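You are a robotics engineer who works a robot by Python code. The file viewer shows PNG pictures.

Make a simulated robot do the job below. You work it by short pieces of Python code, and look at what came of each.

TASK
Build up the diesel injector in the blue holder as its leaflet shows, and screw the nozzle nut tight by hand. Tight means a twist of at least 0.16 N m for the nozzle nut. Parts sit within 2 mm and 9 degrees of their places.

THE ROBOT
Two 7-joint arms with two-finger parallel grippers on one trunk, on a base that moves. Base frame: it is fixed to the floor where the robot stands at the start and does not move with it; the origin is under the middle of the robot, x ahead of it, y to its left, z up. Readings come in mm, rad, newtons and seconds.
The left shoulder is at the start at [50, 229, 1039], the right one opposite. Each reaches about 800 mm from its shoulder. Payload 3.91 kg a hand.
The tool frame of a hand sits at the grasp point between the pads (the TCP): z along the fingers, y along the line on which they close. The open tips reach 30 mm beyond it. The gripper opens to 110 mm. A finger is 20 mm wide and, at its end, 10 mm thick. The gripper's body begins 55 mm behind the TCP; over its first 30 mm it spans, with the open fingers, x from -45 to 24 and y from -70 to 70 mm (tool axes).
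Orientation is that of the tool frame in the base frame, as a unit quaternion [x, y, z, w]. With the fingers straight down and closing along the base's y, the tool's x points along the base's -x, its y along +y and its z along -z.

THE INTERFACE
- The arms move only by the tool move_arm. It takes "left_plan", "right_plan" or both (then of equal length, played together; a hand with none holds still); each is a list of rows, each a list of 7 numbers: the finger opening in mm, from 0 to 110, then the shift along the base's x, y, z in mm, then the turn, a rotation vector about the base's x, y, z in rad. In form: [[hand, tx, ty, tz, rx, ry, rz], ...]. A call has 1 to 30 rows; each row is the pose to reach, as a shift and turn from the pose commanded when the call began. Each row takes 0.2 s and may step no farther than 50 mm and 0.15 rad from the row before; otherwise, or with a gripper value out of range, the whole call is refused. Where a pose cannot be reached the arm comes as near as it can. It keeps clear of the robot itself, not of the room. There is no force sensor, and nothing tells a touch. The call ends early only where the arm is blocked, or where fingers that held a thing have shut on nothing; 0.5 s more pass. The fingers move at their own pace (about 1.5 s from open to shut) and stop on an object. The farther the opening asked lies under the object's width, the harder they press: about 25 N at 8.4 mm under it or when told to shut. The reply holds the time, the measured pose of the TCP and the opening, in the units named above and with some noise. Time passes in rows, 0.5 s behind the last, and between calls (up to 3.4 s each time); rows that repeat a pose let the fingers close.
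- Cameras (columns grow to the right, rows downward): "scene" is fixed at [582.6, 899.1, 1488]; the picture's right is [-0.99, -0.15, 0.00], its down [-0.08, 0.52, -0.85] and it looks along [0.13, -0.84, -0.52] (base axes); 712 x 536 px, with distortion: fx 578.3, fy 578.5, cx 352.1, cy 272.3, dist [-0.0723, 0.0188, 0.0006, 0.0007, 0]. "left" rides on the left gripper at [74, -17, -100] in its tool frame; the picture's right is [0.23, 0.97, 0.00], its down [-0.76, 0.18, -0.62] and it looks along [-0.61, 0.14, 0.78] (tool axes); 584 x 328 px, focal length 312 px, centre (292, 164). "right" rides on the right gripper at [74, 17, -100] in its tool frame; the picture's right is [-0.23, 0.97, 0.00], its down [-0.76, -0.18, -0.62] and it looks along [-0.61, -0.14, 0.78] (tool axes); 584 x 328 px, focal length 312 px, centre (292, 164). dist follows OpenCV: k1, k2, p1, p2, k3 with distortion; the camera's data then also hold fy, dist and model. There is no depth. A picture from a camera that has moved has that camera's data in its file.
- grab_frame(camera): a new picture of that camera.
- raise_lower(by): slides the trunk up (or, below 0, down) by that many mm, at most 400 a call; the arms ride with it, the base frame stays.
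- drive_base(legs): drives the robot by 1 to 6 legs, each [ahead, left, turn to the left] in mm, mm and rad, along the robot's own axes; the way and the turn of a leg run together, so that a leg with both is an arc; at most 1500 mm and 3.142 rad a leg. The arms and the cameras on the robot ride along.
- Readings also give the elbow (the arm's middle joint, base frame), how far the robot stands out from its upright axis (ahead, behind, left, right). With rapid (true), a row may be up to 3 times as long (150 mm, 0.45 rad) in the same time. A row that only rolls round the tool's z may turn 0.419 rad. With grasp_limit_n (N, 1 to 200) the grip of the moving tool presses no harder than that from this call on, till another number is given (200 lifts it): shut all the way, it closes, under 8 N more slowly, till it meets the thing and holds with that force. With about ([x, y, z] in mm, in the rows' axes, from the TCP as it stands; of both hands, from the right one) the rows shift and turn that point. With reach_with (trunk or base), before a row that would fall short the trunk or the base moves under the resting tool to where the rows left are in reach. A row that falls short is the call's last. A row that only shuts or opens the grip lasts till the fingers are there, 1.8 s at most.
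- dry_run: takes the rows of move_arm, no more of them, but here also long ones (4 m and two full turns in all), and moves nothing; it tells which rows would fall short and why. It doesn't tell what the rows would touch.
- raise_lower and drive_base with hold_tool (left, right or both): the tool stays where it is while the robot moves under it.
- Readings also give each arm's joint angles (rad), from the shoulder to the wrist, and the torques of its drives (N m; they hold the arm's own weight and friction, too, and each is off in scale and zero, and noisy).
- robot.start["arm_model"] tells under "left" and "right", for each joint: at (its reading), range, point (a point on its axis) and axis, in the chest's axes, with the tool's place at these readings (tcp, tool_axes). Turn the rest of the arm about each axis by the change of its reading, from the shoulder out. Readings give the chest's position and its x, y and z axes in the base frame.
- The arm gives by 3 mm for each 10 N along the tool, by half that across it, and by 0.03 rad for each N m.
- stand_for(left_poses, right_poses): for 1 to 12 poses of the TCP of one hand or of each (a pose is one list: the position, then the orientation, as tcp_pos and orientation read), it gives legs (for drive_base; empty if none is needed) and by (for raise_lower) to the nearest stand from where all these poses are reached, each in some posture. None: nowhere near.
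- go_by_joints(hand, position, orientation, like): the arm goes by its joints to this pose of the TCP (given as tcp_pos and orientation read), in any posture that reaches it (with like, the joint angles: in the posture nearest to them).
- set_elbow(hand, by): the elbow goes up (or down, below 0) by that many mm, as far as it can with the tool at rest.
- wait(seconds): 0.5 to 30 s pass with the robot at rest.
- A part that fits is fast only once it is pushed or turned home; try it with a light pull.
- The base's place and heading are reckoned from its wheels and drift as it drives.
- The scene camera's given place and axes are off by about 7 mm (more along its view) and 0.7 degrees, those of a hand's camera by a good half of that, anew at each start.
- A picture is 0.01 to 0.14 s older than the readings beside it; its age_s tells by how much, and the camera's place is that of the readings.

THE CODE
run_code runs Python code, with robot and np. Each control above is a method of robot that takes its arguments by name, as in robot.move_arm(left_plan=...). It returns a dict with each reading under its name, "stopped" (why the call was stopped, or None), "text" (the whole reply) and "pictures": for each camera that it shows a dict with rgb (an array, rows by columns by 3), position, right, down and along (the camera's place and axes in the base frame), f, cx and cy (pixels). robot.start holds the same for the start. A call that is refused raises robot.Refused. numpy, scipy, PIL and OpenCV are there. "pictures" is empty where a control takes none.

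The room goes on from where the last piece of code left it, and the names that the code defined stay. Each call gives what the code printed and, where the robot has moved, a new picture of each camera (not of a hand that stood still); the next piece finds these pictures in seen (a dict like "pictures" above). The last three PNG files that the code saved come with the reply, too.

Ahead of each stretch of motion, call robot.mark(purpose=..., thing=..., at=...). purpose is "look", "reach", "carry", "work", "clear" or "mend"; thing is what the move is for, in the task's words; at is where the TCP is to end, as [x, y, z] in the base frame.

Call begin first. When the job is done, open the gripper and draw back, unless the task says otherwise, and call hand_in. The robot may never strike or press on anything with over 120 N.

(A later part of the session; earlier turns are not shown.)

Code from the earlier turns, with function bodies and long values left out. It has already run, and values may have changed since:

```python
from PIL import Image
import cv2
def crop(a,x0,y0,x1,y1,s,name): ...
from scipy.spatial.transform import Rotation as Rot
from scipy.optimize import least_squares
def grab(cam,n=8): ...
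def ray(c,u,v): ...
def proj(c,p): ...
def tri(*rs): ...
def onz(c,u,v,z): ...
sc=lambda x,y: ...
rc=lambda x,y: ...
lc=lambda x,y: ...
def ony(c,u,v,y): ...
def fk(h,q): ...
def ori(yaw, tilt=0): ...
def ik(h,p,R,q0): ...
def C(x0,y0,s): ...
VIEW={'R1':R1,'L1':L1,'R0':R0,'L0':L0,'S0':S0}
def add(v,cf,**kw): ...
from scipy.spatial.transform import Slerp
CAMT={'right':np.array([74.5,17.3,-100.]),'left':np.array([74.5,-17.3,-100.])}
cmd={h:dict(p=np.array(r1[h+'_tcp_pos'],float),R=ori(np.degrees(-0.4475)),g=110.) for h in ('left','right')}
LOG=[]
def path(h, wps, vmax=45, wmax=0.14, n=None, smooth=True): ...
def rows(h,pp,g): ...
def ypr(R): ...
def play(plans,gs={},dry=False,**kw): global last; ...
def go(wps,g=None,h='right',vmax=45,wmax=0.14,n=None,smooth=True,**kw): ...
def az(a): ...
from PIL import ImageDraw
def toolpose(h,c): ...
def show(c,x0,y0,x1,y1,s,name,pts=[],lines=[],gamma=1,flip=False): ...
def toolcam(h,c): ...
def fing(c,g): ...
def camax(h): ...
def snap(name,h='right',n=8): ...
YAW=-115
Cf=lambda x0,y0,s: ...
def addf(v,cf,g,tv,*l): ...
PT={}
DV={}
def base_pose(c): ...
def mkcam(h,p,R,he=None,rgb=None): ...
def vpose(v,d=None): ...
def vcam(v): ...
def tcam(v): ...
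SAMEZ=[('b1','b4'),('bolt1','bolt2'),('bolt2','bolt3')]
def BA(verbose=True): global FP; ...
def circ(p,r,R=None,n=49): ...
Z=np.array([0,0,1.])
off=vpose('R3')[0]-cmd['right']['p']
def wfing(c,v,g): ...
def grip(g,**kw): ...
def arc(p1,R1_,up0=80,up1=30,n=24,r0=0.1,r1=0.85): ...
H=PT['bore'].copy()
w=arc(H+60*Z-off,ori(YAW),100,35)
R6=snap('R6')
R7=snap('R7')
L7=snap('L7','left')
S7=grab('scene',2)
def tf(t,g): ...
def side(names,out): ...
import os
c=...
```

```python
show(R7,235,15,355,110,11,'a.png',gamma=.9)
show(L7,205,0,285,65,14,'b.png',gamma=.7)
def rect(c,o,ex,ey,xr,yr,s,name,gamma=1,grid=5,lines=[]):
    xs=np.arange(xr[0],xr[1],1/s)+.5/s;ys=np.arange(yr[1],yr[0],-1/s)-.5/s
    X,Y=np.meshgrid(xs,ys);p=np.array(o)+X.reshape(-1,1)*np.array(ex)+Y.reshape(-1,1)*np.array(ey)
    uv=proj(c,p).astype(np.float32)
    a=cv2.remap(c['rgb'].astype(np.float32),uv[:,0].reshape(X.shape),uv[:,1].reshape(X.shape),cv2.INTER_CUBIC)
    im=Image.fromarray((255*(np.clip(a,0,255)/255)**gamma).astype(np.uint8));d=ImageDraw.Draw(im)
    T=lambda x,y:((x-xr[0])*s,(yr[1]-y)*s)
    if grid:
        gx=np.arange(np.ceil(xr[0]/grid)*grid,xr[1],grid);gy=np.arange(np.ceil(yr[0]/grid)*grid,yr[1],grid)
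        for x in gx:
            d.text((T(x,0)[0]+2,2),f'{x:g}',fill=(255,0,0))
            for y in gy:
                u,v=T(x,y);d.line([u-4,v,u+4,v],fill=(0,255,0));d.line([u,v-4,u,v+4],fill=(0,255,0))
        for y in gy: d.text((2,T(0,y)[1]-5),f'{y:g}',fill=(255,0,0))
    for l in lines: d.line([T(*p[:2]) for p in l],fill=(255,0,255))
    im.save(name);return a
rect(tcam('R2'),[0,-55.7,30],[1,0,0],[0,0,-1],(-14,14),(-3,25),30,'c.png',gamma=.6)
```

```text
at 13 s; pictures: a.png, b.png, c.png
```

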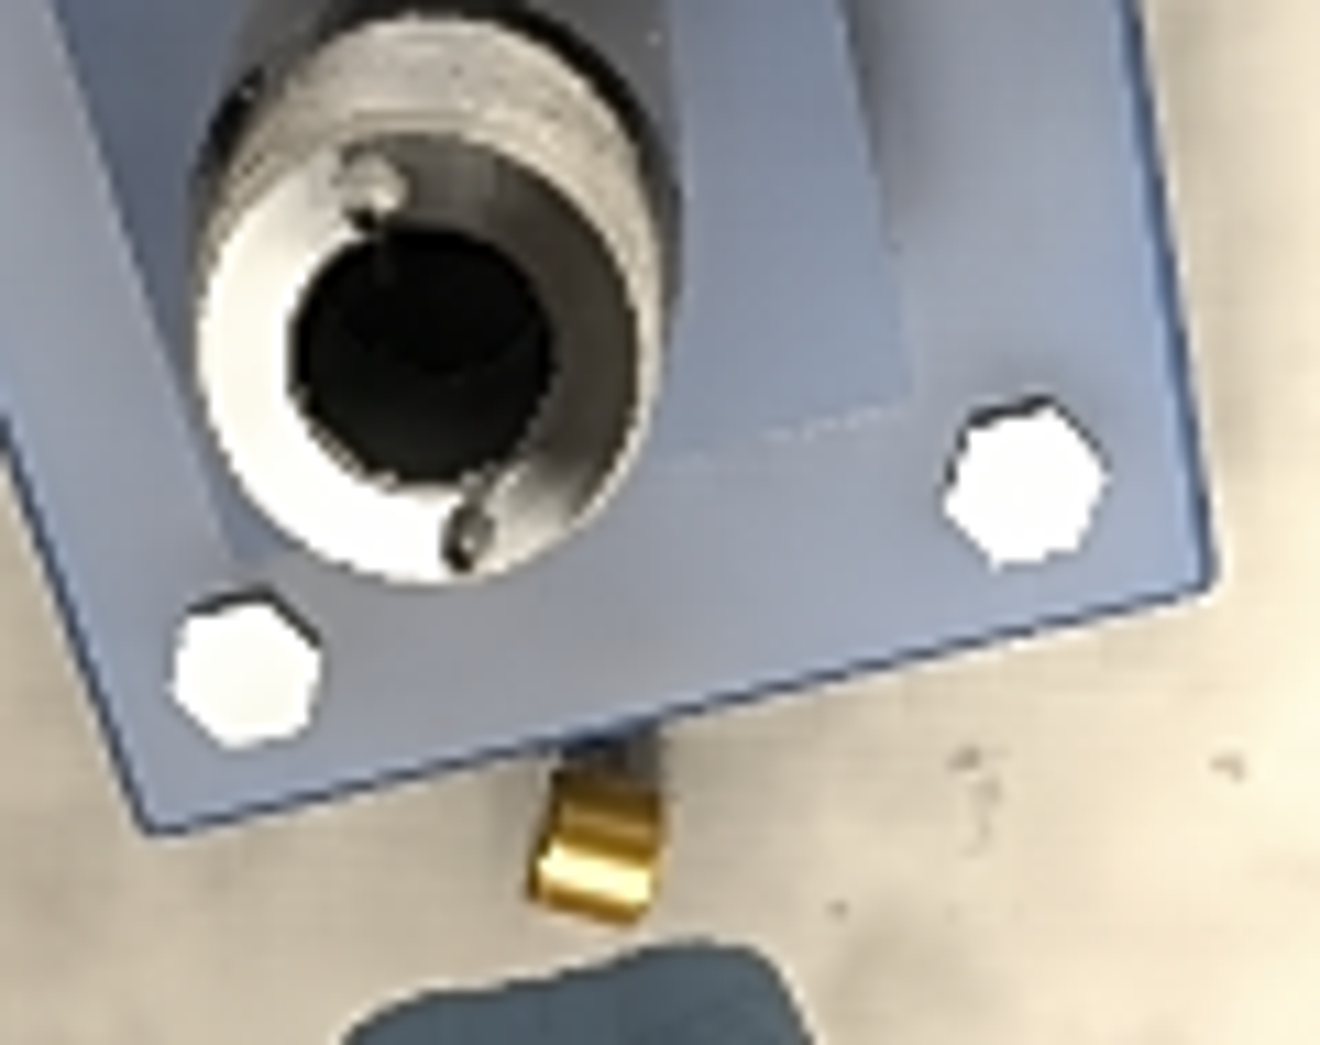

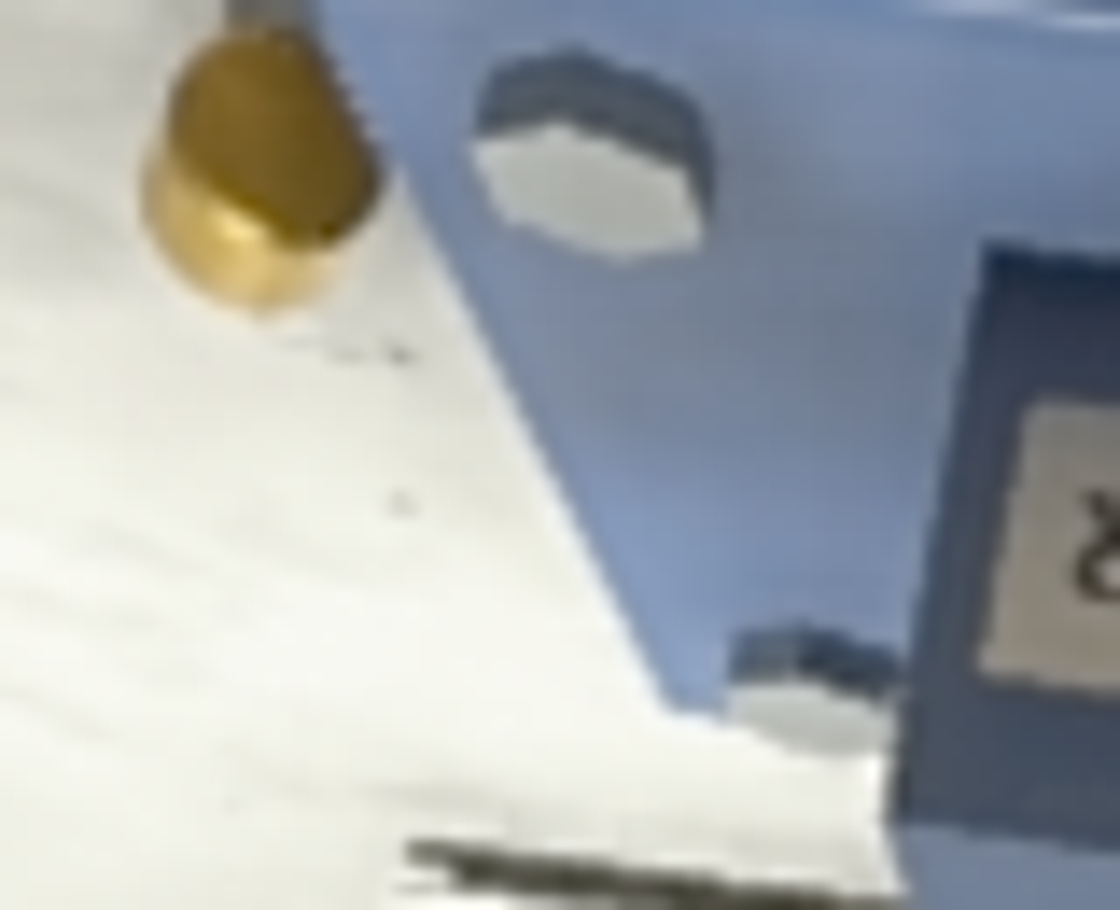

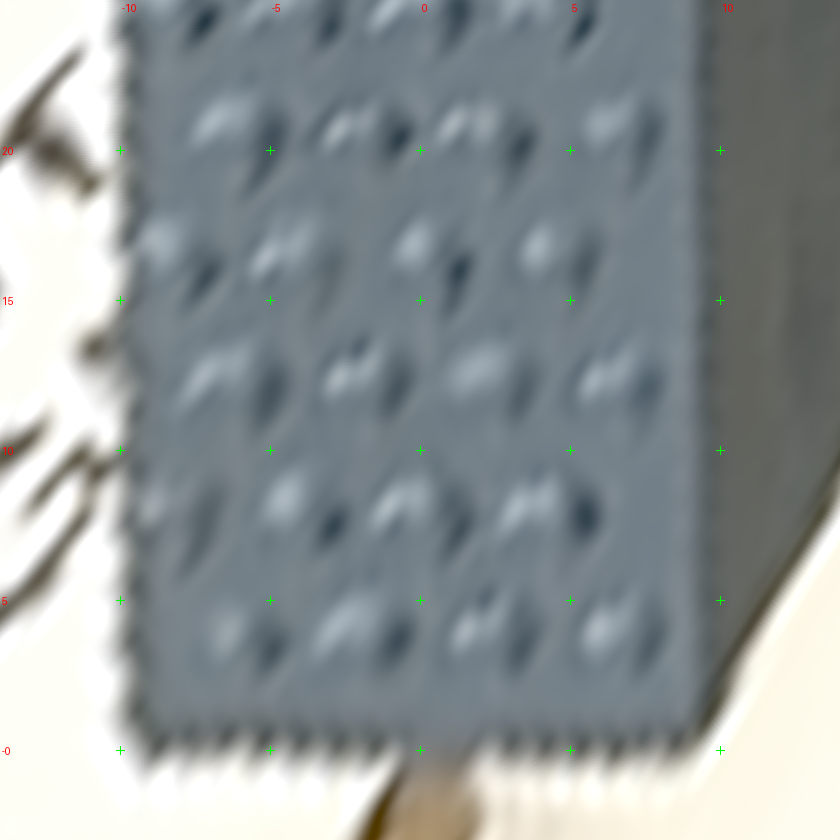

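```python
add('R7',C(235,15,11),bore=(421,357),bolt1=(245,676),bolt4=(1025,487),pegA=(367,211),pegB=(462,553),sp1=(965,757),sp2=(1228,766))
add('L3',C(205,0,14),bolt1=(590,192),bolt4=(812,716),sp1=(400,355),sp2=(402,503))
add('L3',C(255,110,11),pegA=(551,528),pegB=(301,484))
SAMEZ+=[('bolt1','bolt4'),('pegA','pegB'),('sp1','sp2')]
BA()
H=PT['bore'].copy();NN=az(-24.5);LL=az(65.5)
print('peg az',np.degrees(np.arctan2(*(PT['pegA']-PT['pegB'])[1::-1])),np.degrees(np.arctan2(*(PT['bolt2']-PT['bolt1'])[1::-1])))
c=vcam('R7');cl=mkcam('left',*vpose('L3'),rgb=L7['rgb'])
ZT=PT['b1'][2]-6
for p in [(145,838),(1220,592)]:
    q=onz(c,*C(235,15,11)(*p),ZT+9.5)-H;print('plate',q@NN,q@LL)
sc_=onz(c,*C(235,15,11)(599,848),ZT+6);print(sc_,(sc_-H)@NN,(sc_-H)@LL)
def lying(p,a):
    R=Rot.from_euler('z',a,degrees=True)*Rot.from_euler('y',90,degrees=True)
    return [circ(p-4.2*az(a),6,R),circ(p+4.2*az(a),6,R),circ(p-5*az(a),5.2,R),circ(p+5*az(a),5.2,R)]
show(c,275,78,305,108,30,'a.png',lines=[proj(c,x) for x in lying(sc_,-50)])
show(cl,208,0,240,30,30,'b.png',lines=[proj(cl,x) for x in lying(sc_,-50)])
print([x[1]['time_s'] for x in LOG])
```

```text
R1 pin [ 0.632 -0.002]
L1 noz [-0.162  0.615]
R2 -1 -1 [-0.189  0.902]
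R2 -1 1 [ 0.002 -1.505]
R3 1 1 [-0.783  0.067]
R3 -1 -1 [0.014 1.109]
L3 -1 1 [-0.181 -0.68 ]
cost 83.74552974365207 83
{'right': array([ 1.145,  1.441, -1.362, -0.002, -0.002, -0.001]), 'left': array([ 2.295,  0.51 ,  1.27 ,  0.004,  0.   , -0.003])} [-0.484  0.644 -0.053] [0.35  0.353 0.46  0.002 0.002 0.002 0.374 0.341 0.447 0.002 0.002 0.001]
L1 [0.066 0.137 0.103] [-0.024  0.002  0.09 ] [ 729.098  311.718 1146.692]
L3 [-0.367  0.519  0.257] [ 0.001 -0.    -0.026] [740.761 184.45  934.726]
R1 [ 0.205  0.139 -0.208] [ 0.034  0.005 -0.049] [ 640.423   26.049 1121.392]
R2 [0. 0. 0.] [-0. -0.  0.] [ 729.193  -41.336 1039.925]
R3 [-0.292 -0.33  -0.089] [-0.013 -0.026 -0.013] [773.403 -26.45  883.525]
R4 [ 0.545 -0.136 -0.162] [-0.008 -0.012  0.011] [772.705 -21.98  864.283]
R7 [-0.121 -0.299  0.102] [-0.043 -0.002 -0.003] [828.061 108.978 990.858]
b1 [722.534  28.849 829.584] [0.414 0.354 0.512]
b4 [812.711 -12.492 829.561] [0.353 0.378 0.512]
bolt1 [787.421 102.07  835.858] [0.417 0.408 0.466]
bolt2 [826.251 185.455 835.876] [0.529 0.412 0.471]
bolt3 [881.39  160.299 835.885] [0.649 0.465 0.479]
bolt4 [843.125  76.487 835.832] [0.48  0.472 0.473]
bore [834.593 131.128 919.529] [0.39  0.363 0.453]
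noz [746.581 -67.692 868.097] [0.377 0.444 0.495]
nut [ 733.345 -120.652  867.9  ] [0.515 0.843 0.631]
pegA [838.052 138.755 923.59 ] [0.425 0.383 0.436]
pegB [830.849 123.236 923.584] [0.42  0.387 0.435]
pin [731.543 -18.481 847.713] [0.355 0.383 0.465]
shim [772.791 -20.831 839.281] [0.341 0.369 0.489]
sp1 [824.232  54.88  820.175] [0.484 0.521 0.556]
sp2 [841.174  40.476 820.171] [0.508 0.548 0.557]
peg az 65.10241822039475 65.02976717888693
plate -43.86008317489537 -58.31957975581432
plate 43.929471685507416 -58.93216490361278
[797.804  71.236 829.584] -8.639205976519904 -69.75595770409518
[6.3, 9.8, 10.5, 11.5, 13.4]
at 13 s; pictures: a.png, b.png
```

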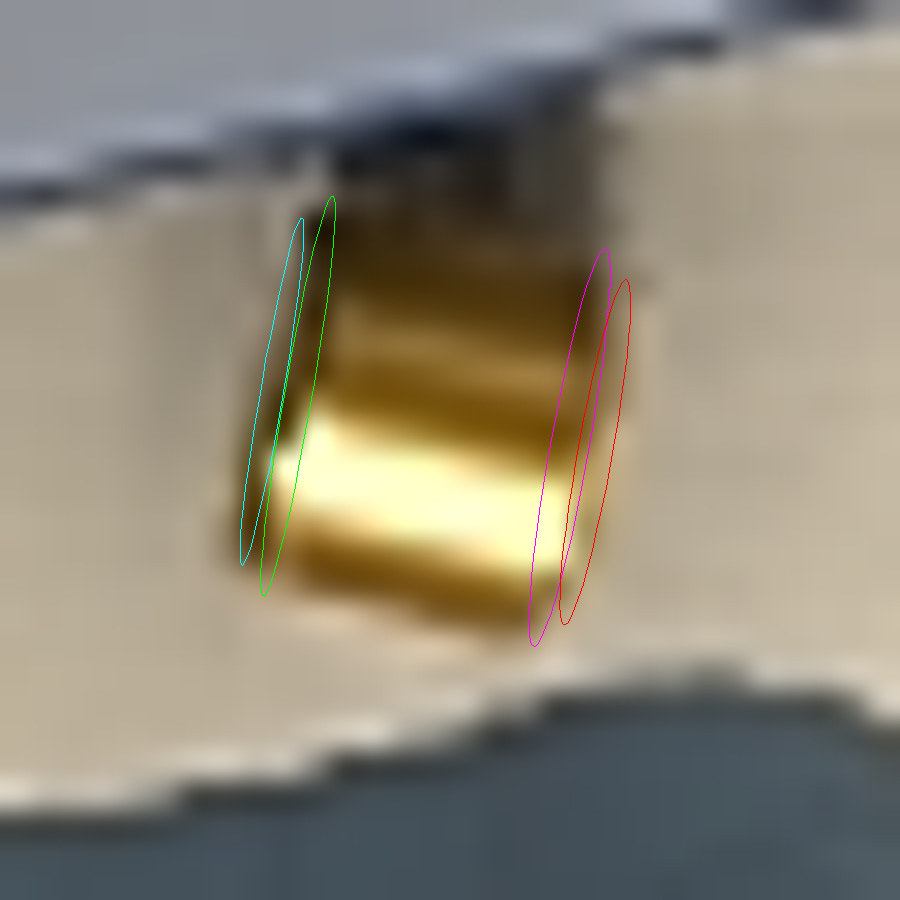

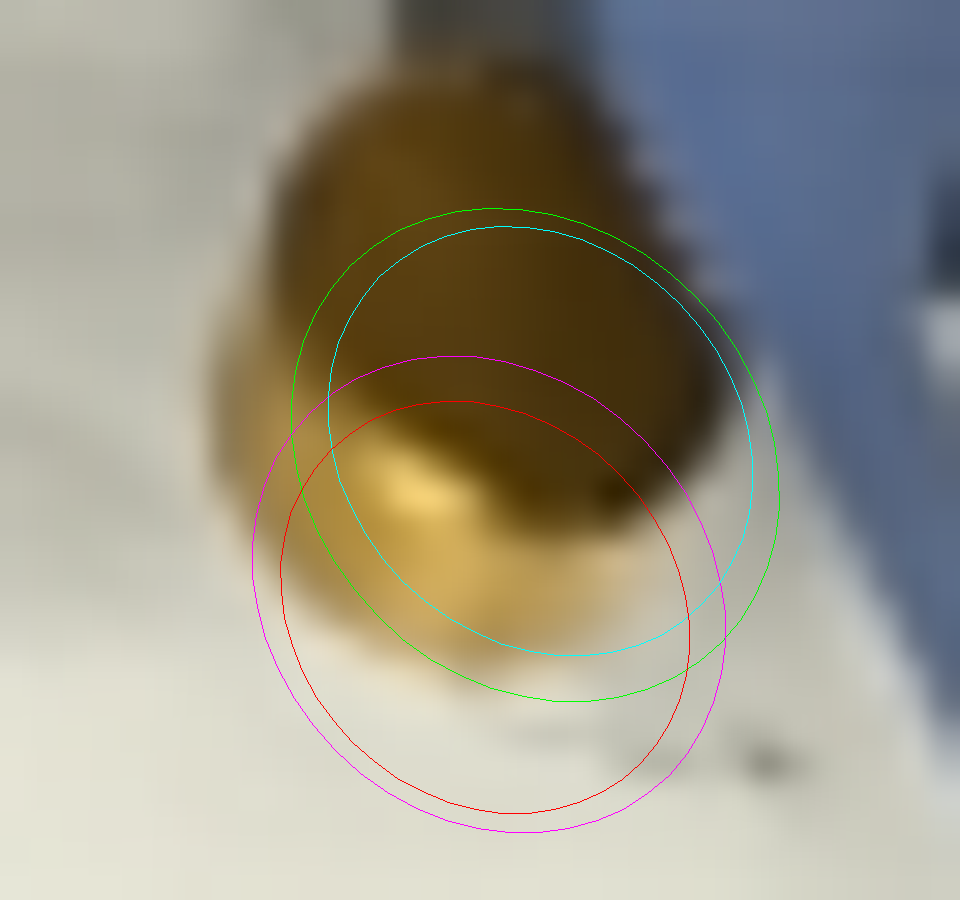

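```python
ZT=820.1;NN=az(-25);LL=az(65)
for p in [(145,838),(1220,592)]:
    q=onz(c,*C(235,15,11)(*p),831.3)-H;print('plate',q@NN,q@LL)
print('board bottom',tri(ray(vcam('R4'),*C(130,30,7)(1503,87)),ray(vcam('L3'),*C(0,0,8)(1368,203))))
print(tri(ray(c,*C(275,78,30)(438,422)),ray(cl,*C(208,0,30)(468,366))))
sc_=onz(c,*C(275,78,30)(438,422),ZT+6);print(sc_,(sc_-H)@NN,(sc_-H)@LL)
show(c,275,78,305,108,25,'/tmp/w/a.bmp',lines=[proj(c,x) for x in lying(sc_,-52)]+[proj(c,[sc_+6*Z+t*az(-52) for t in (-8,8)])])
show(cl,208,0,240,30,25,'/tmp/w/b.bmp',lines=[proj(cl,x) for x in lying(sc_,-52)])
side(['/tmp/w/a.bmp','/tmp/w/b.bmp'],'a.png')
p,R=vpose('R7');S=dict(S7)
pts=[p+R.apply(x) for x in ([0,0,30],CAMT['right'],[0,0,-55],[24,-70,-55],[24,70,-55],[-45,-70,-55],[0,0,-190])]
uv=proj(S,np.array(pts));print(uv)
show(S,200,130,320,300,7,'b.png',pts=uv,gamma=.6)
```

```text
plate -43.80229017617373 -59.470801480051556
plate 44.594401280636596 -59.316206329926025
board bottom (array([812.825, -12.26 , 820.175]), [0.12, 0.12])
(array([796.755,  69.716, 825.79 ]), [0.03, 0.03])
[796.869  69.862 826.1  ] -8.297360952337561 -71.46917963229839
[[277.967 284.755]
 [231.006 230.809]
 [274.411 240.417]
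 [299.33  259.03 ]
 [232.294 234.889]
 [326.081 240.867]
 [268.197 160.799]]
at 13 s; pictures: a.png, b.png
```

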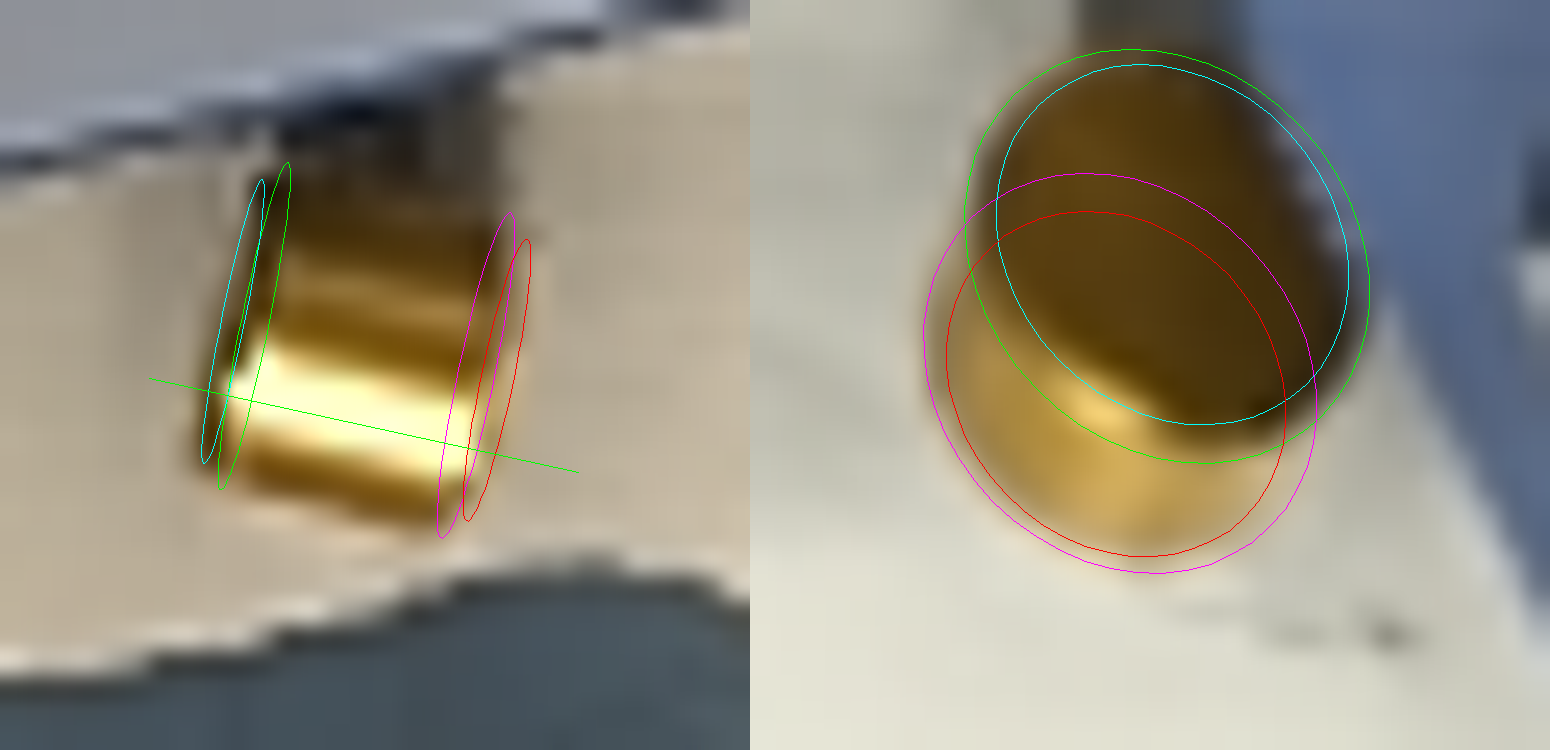

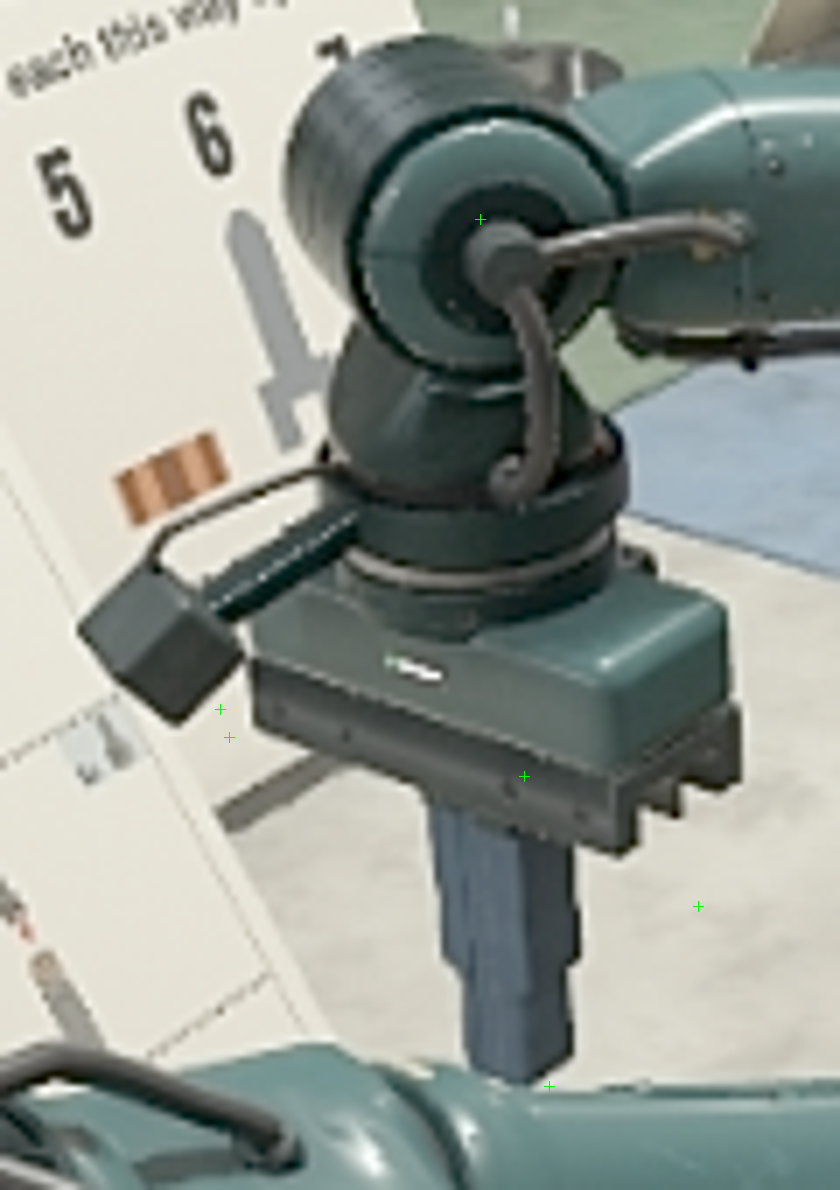

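```python
cmd['right']=dict(p=R7['rp'].copy(),R=R7['rR'],g=0.)
SE=np.array([796.8,69.8,826.1]);U=az(-52);X_=az(38)
tgt=SE+(15-1.5)*U-6.6*X_;tgt[2]=ZT+17+30
robot.mark(purpose='mend',thing='spring seat',at=tgt.round(1).tolist())
r=go(arc(tgt,ori(-142),0,90),g=40,vmax=35,grasp_limit_n=200)
R8=snap('R8');L8=snap('L8','left')
c=vcam('R8');cl=mkcam('left',*vpose('L3'),rgb=L8['rgb'])
def box(v,g,s):
    p,R=vpose(v);return p+R.apply([[10,s*g/2,30],[-10,s*g/2,30],[-10,s*(g/2+10),30],[10,s*(g/2+10),30],[10,s*g/2,30]])
show(c,180,20,380,170,7,'a.png',lines=[proj(c,x) for x in lying(SE,-52)],pts=proj(c,[PT[k] for k in ('bolt1','bolt4','sp1','sp2','b4')]),gamma=.7)
show(cl,170,0,280,70,12,'b.png',lines=[proj(cl,x) for x in lying(SE,-52)]+wfing(cl,'R8',R8['gap']),gamma=.7)
```

```text
right cmd [799.911  55.098 867.1  ] [-142.    0.    0.] read [800.8, 56.7, 867.5] [-141.717    0.146   -0.071] gap 39.7
  q [1.723, 0.4, -1.733, 1.461, -1.419, 1.484, -0.072] tau [14.54, 0.7, 6.06, -0.34, -0.03, -0.04, 0.05] chest [377.6, 349.5, 1039.7]
R8 read-cmd [0.889 1.602 0.4  ] cam-cmd [-0.634  1.093  1.361] [-141.819    0.111   -0.018]
L8 read-cmd [-1.337  1.1   -0.9  ] cam-cmd [-2.093  0.445 -1.172] [-38.084 -49.833   0.002]
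at 15 s; pictures: scene, right, a.png, b.png
```

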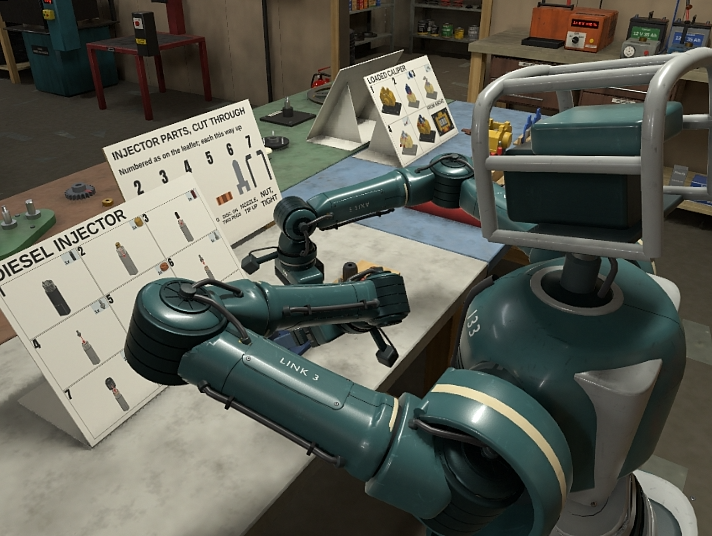

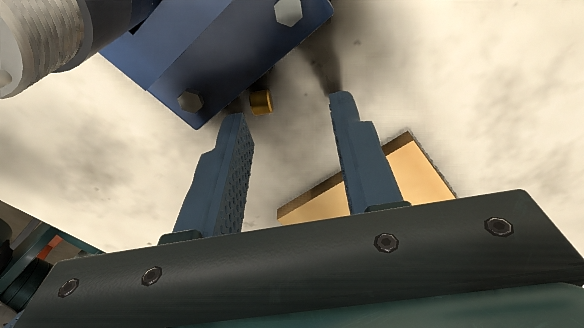

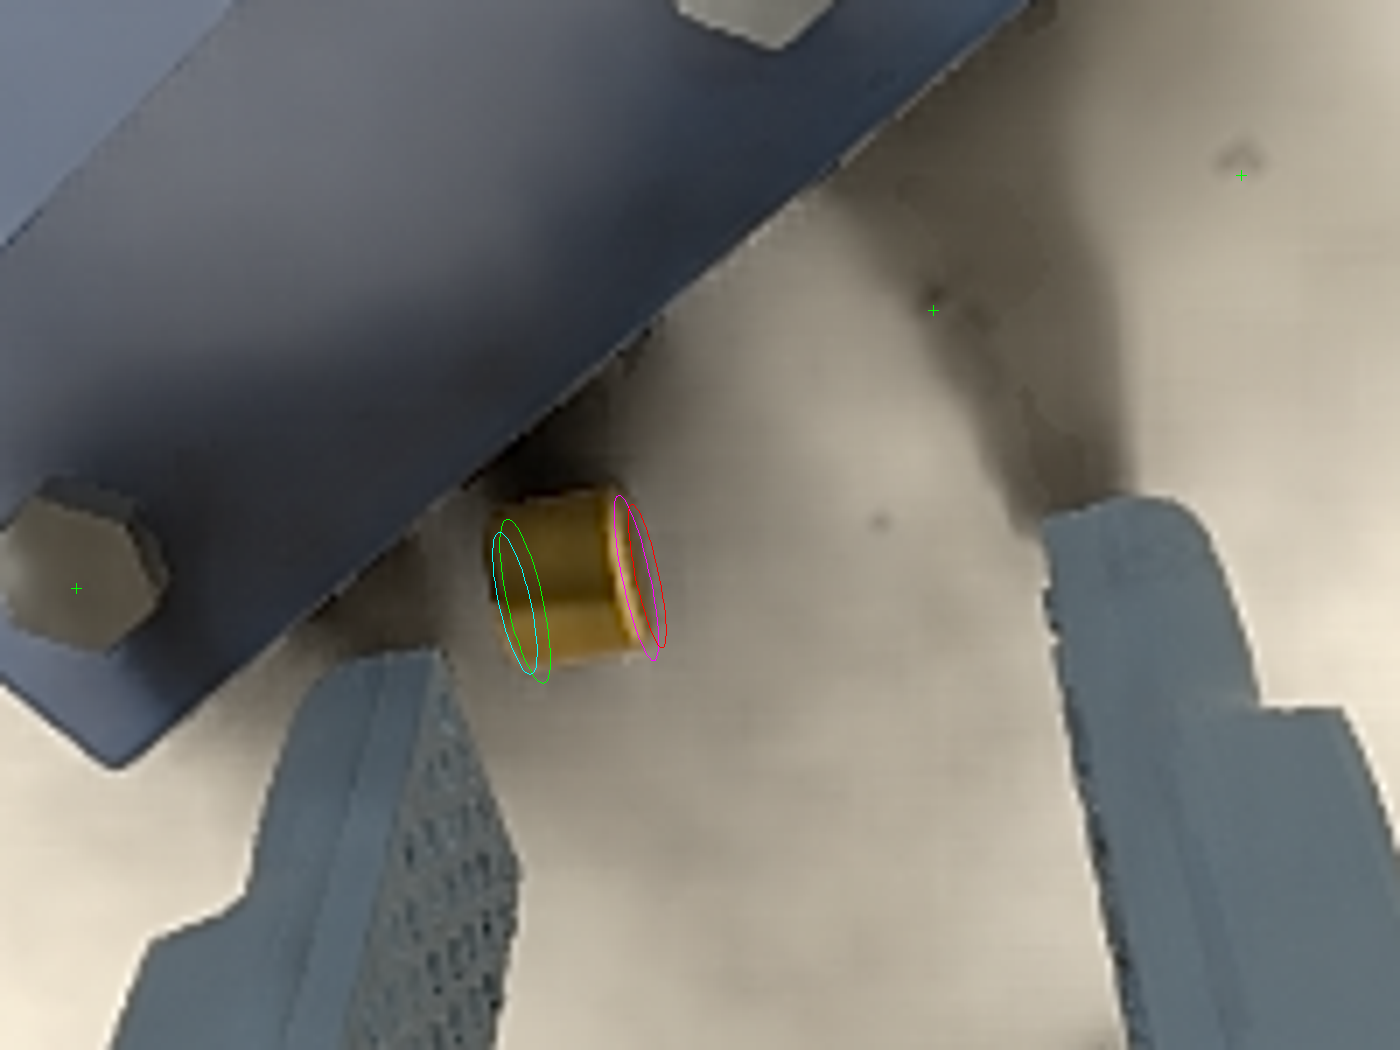

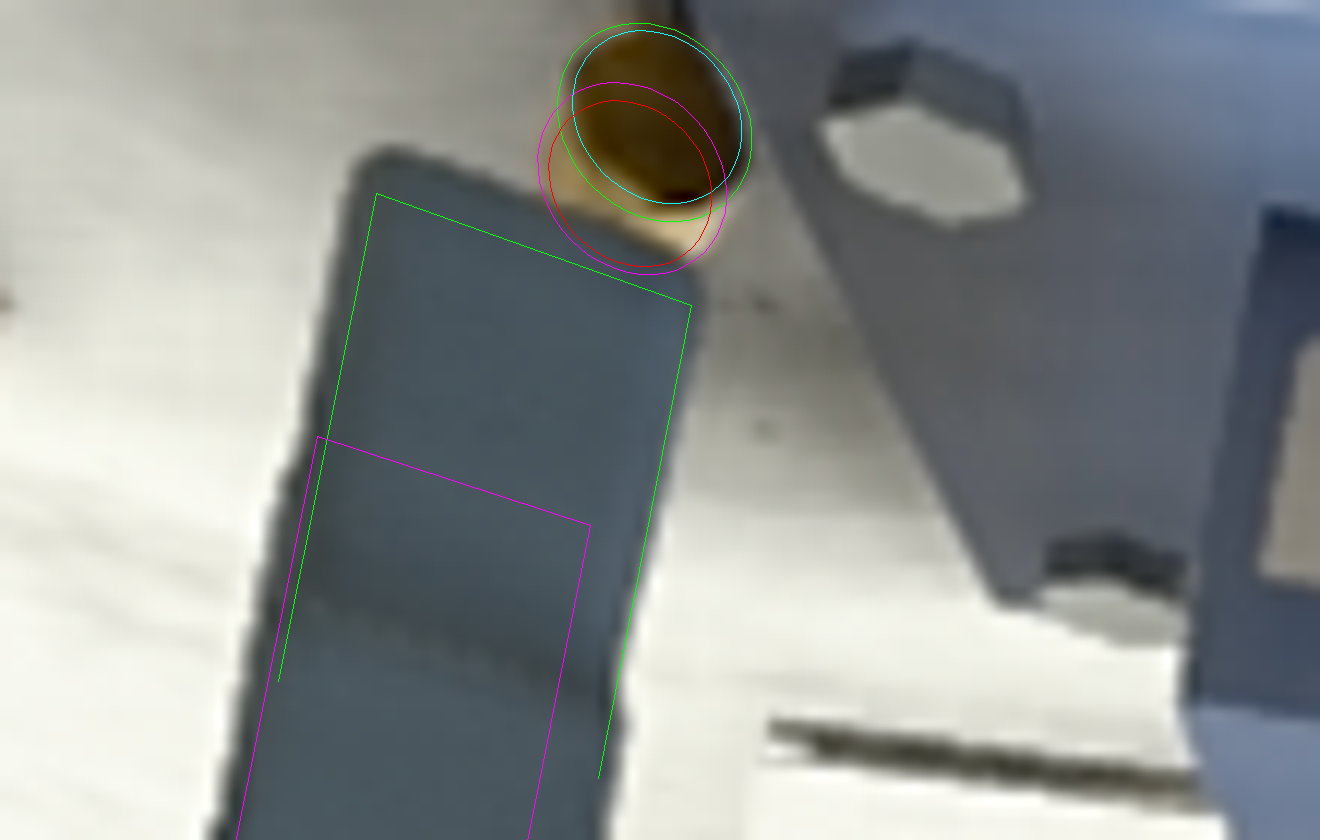

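```python
add('R8',C(180,20,7),bolt1=(73,572),sp1=(933,296),sp2=(1241,158),lie=(573,575))
add('R7',C(275,78,30),lie=(438,422));add('L3',C(208,0,30),lie=(468,366),b4b=(0,0))
add('L3',C(0,0,8),b4b=(1368,203));add('R4',C(130,30,7),b4b=(1503,87))
SAMEZ.append(('b4b','sp1'))
BA();H=PT['bore'].copy();SE=PT['lie']
p,R=vpose('R8');off=p-cmd['right']['p'];print('off',off,'seat in tool',R.inv().apply(SE-p))
print('finger l',(box('R8',39.7,-1)-H)@LL)
c=vcam('R8')
show(c,240,80,285,125,20,'a.png',lines=[proj(c,x) for x in lying(SE,-52)],gamma=.7)
```

```text
R1 pin [ 0.638 -0.007]
L1 noz [-0.159  0.611]
R2 -1 -1 [-0.237  0.871]
R2 -1 1 [-0.008 -1.546]
R3 1 1 [-0.815  0.048]
R3 -1 -1 [0.01  1.069]
cost 89.15019528793943 94
{'right': array([ 1.091,  1.394, -1.332, -0.003, -0.002, -0.002]), 'left': array([ 2.275,  0.493,  1.303,  0.004,  0.   , -0.003])} [-0.494  0.628 -0.06 ] [0.344 0.338 0.451 0.002 0.002 0.002 0.373 0.337 0.442 0.002 0.002 0.001]
L1 [0.098 0.19  0.129] [-0.022 -0.002  0.094] [ 729.131  311.771 1146.718]
L3 [-0.308  0.675  0.196] [ 0.006 -0.    -0.026] [740.82  184.607 934.665]
R1 [ 0.244  0.148 -0.204] [ 0.034 -0.001 -0.051] [ 640.463   26.057 1121.396]
R2 [-0.  0. -0.] [-0.  0. -0.] [ 729.193  -41.336 1039.925]
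R3 [-0.149 -0.248 -0.183] [-0.012 -0.028 -0.012] [773.546 -26.369 883.431]
R4 [ 0.677 -0.067 -0.248] [-0.009 -0.013  0.007] [772.838 -21.912 864.197]
R7 [ 0.03  -0.162  0.07 ] [-0.035 -0.014 -0.007] [828.211 109.115 990.826]
R8 [-0.551 -0.469  0.237] [-0.003  0.012  0.012] [799.499  55.973 868.21 ]
b1 [722.683  28.882 829.496] [0.4   0.34  0.502]
b4 [812.838 -12.434 829.474] [0.338 0.362 0.501]
b4b [813.008 -12.176 820.019] [0.362 0.384 0.501]
bolt1 [787.675 102.122 835.705] [0.356 0.344 0.425]
bolt2 [826.468 185.569 835.728] [0.504 0.398 0.432]
bolt3 [881.627 160.408 835.74 ] [0.619 0.449 0.442]
bolt4 [843.319  76.574 835.682] [0.419 0.421 0.434]
bore [834.745 131.228 919.458] [0.354 0.34  0.442]
lie [796.818  70.119 825.793] [0.348 0.361 0.476]
noz [746.731 -67.628 867.991] [0.368 0.43  0.487]
nut [ 733.519 -120.636  867.772] [0.505 0.831 0.62 ]
pegA [838.202 138.866 923.523] [0.388 0.364 0.428]
pegB [831.001 123.345 923.516] [0.382 0.364 0.427]
pin [731.694 -18.431 847.601] [0.344 0.37  0.457]
shim [772.932 -20.77  839.197] [0.329 0.353 0.48 ]
sp1 [824.435  54.855 820.018] [0.357 0.372 0.498]
sp2 [841.458  40.511 820.011] [0.372 0.399 0.503]
off [-0.411  0.875  1.11 ] seat in tool [  6.564 -12.733  42.442]
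finger l [-65.168 -83.026 -78.524 -60.666 -65.168]
at 15 s; pictures: a.png
```

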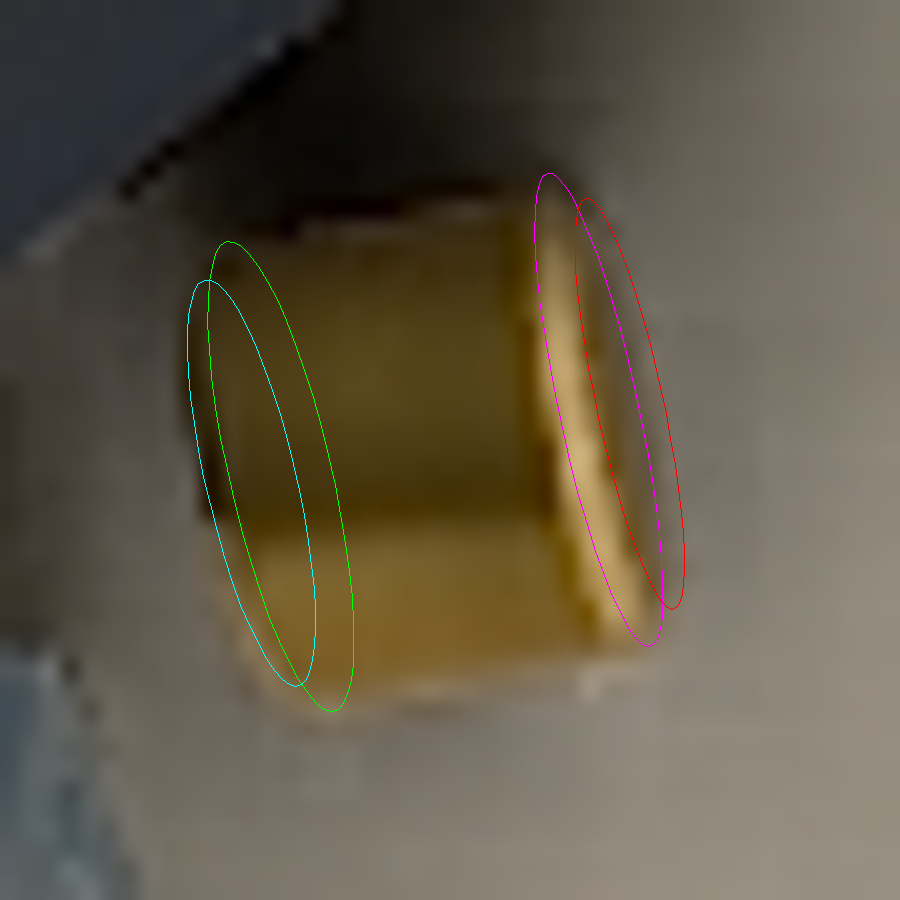

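```python
p0=cmd['right']['p'].copy();Rc=cmd['right']['R']
Q=[(-1.6,14),(-1.2,9.8),(-1.0,7.8),(0.2,7.8),(1.2,9.0),(2.5,10.2),(3.9,11.2),(5.6,12.0),(7.4,12.5),(9.0,12.7),(10.8,12.7),(12.5,12.7)]
pp=[(p0+(2.1+s)*U+(z-18.3)*Z-0.2*X_,Rc) for s,z in Q]
robot.mark(purpose='mend',thing='spring seat',at=(pp[-1][0]+off).round(1).tolist())
r=play({'right':pp})
R9=snap('R9');L9=snap('L9','left')
show(R9,180,20,380,170,6,'a.png',gamma=.7)
show(L9,170,0,280,70,10,'b.png',gamma=.7)
```

```text
right cmd [808.742  43.47  861.5  ] [-142.    0.    0.] read [810.5, 43.9, 861.9] [-141.717    0.146   -0.071] gap 39.7
  q [1.707, 0.394, -1.737, 1.405, -1.428, 1.478, -0.12] tau [14.19, -0.4, 5.72, -0.74, -0.07, -0.1, -0.03] chest [377.6, 349.5, 1039.6]
R9 read-cmd [1.758 0.43  0.4  ] cam-cmd [-0.547  1.028  1.778] [-141.736    0.181   -0.041]
L9 read-cmd [-1.437  1.    -0.9  ] cam-cmd [-2.105  0.425 -1.18 ] [-38.099 -49.828   0.008]
at 18 s; pictures: scene, right, a.png, b.png
```

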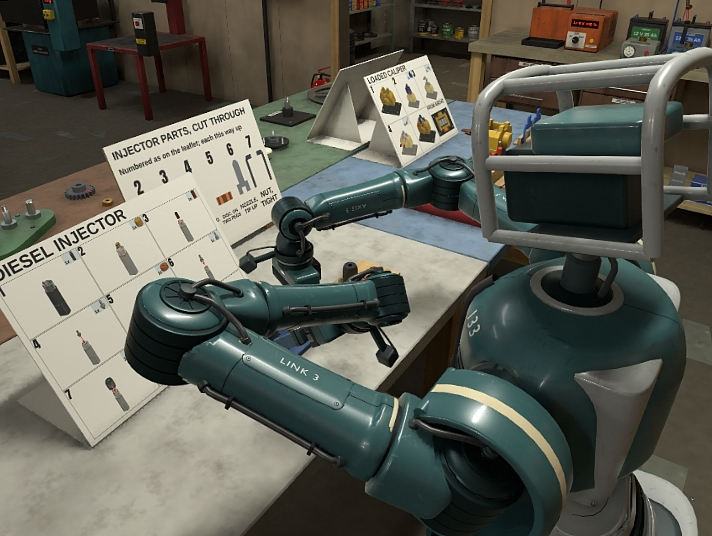

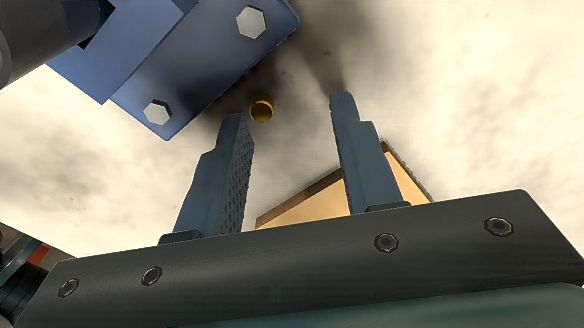

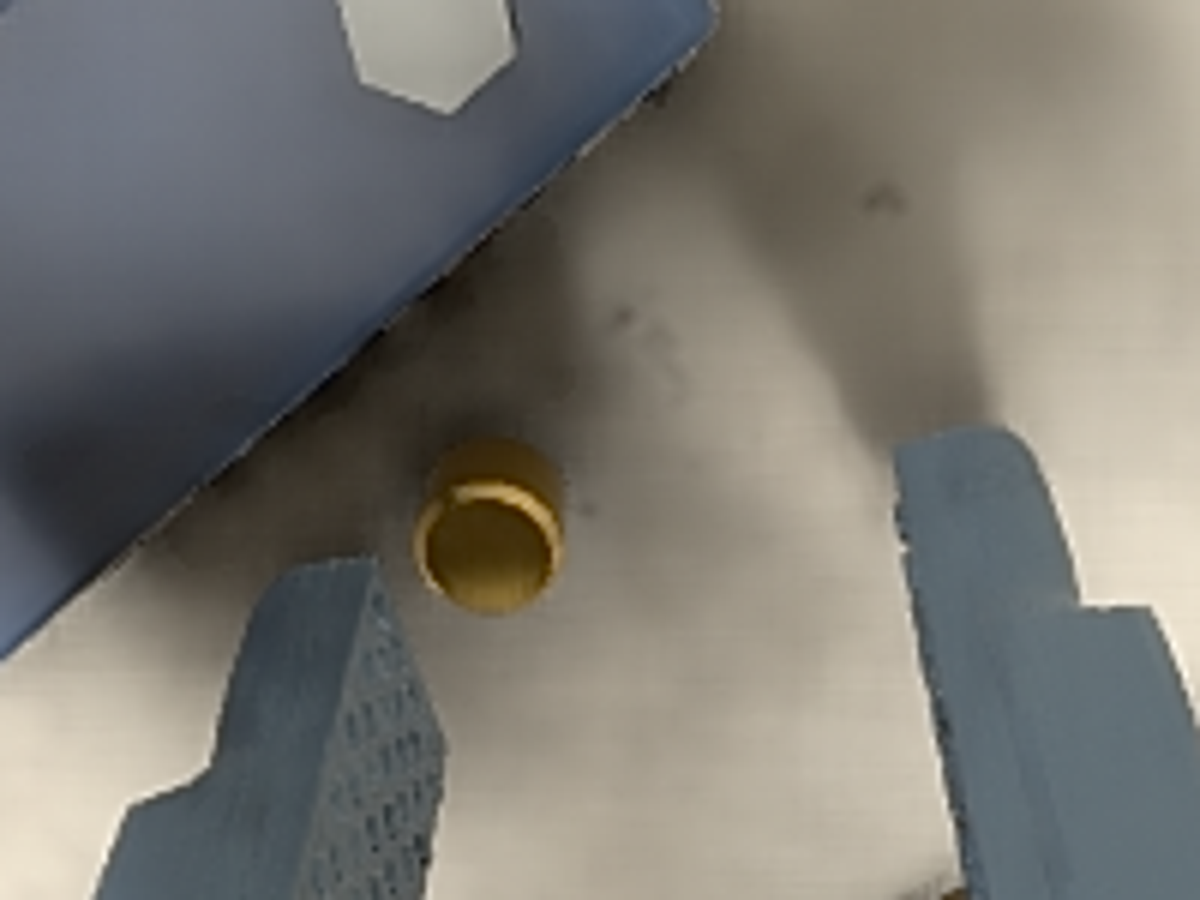

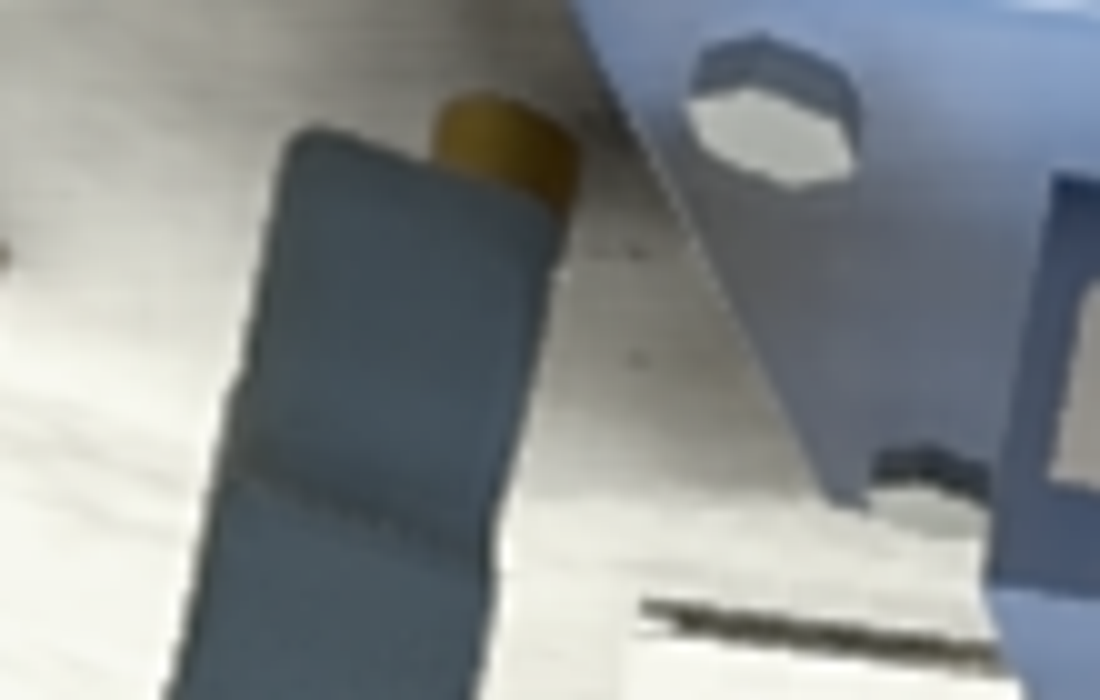

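```python
def locate(v,obs,prior=None,sp=0.4):
    # refine a view's pose from known points; prior: expected TCP
    c=VIEW[v];p0,R0_=vpose(v,np.zeros(6));pr=p0 if prior is None else prior
    def f(d):
        cm=mkcam(c['h'],*vpose(v,d))
        return np.concatenate([(proj(cm,P)[0]-np.array(o))/.3 for P,o in obs]+[(p0+d[:3]-pr)/sp,d[3:]/.001])
    r=least_squares(f,np.zeros(6),x_scale=[1,1,1,.003,.003,.003]);DV[v]=r.x
    print(v,'res',r.fun[:-6]*.3,'off',vpose(v)[0]-c['cmd']['p']);return vpose(v)[0]-c['cmd']['p']
cf=C(180,20,6)
off=locate('R9',[(PT['sp1'],cf(624,316)),(PT['sp2'],cf(884,198))],cmd['right']['p']+off)
ZT=820.0
S2=onz(vcam('R9'),*cf(489,554),ZT+9.8);print(S2,(S2-H)@LL,(S2-H)@NN)
tgt=np.r_[S2[:2],ZT+31.8]
robot.mark(purpose='mend',thing='spring seat',at=tgt.round(1).tolist())
r=go([(tgt-off+11*Z,ori(-120)),(tgt-off,ori(YAW))],g=22,vmax=8)
R10=snap('R10');L10=snap('L10','left')
t=tcam('R10')
show(t,235,80,335,160,11,'a.png',lines=[proj(t,circ([0,0,22],5.2)),proj(t,circ([0,0,31],6))],gamma=.6)
LP=vpose('L3')
def lcam(v): return mkcam('left',*LP,rgb=VIEW[v]['rgb'])
def pfing(c,p,R,g):
    g=g/2+FP[1];w=10+FP[0]
    return [proj(c,p+R.apply([[w,s*g,0],[w,s*g,30],[-w,s*g,30],[-w,s*g,0]])) for s in (-1,1)]
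cl=lcam('L10');show(cl,170,0,280,70,10,'b.png',lines=pfing(cl,tgt,ori(YAW),R10['gap']),gamma=.7)
```

```text
R9 res [-0.149 -0.067  0.135  0.094] off [-0.499  0.869  1.196]
[805.28   57.919 829.8  ] -78.89365317781422 4.277482766457709
right cmd [805.779  57.049 850.604] [-115.    0.    0.] read [806.0, 57.0, 851.1] [-114.908    0.       0.   ] gap 22.1
  q [1.677, 0.382, -1.721, 1.436, -1.457, 1.475, -0.545] tau [14.07, -0.03, 6.13, -0.62, -0.12, -0.1, 0.09] chest [377.6, 349.5, 1039.6]
R10 read-cmd [ 0.221 -0.049  0.496] cam-cmd [-1.492  0.007  1.22 ] [-114.818   -0.03     0.051]
L10 read-cmd [-1.437  1.    -0.9  ] cam-cmd [-2.206  0.421 -1.169] [-38.1   -49.833   0.006]
at 20 s; pictures: scene, right, a.png, b.png
```

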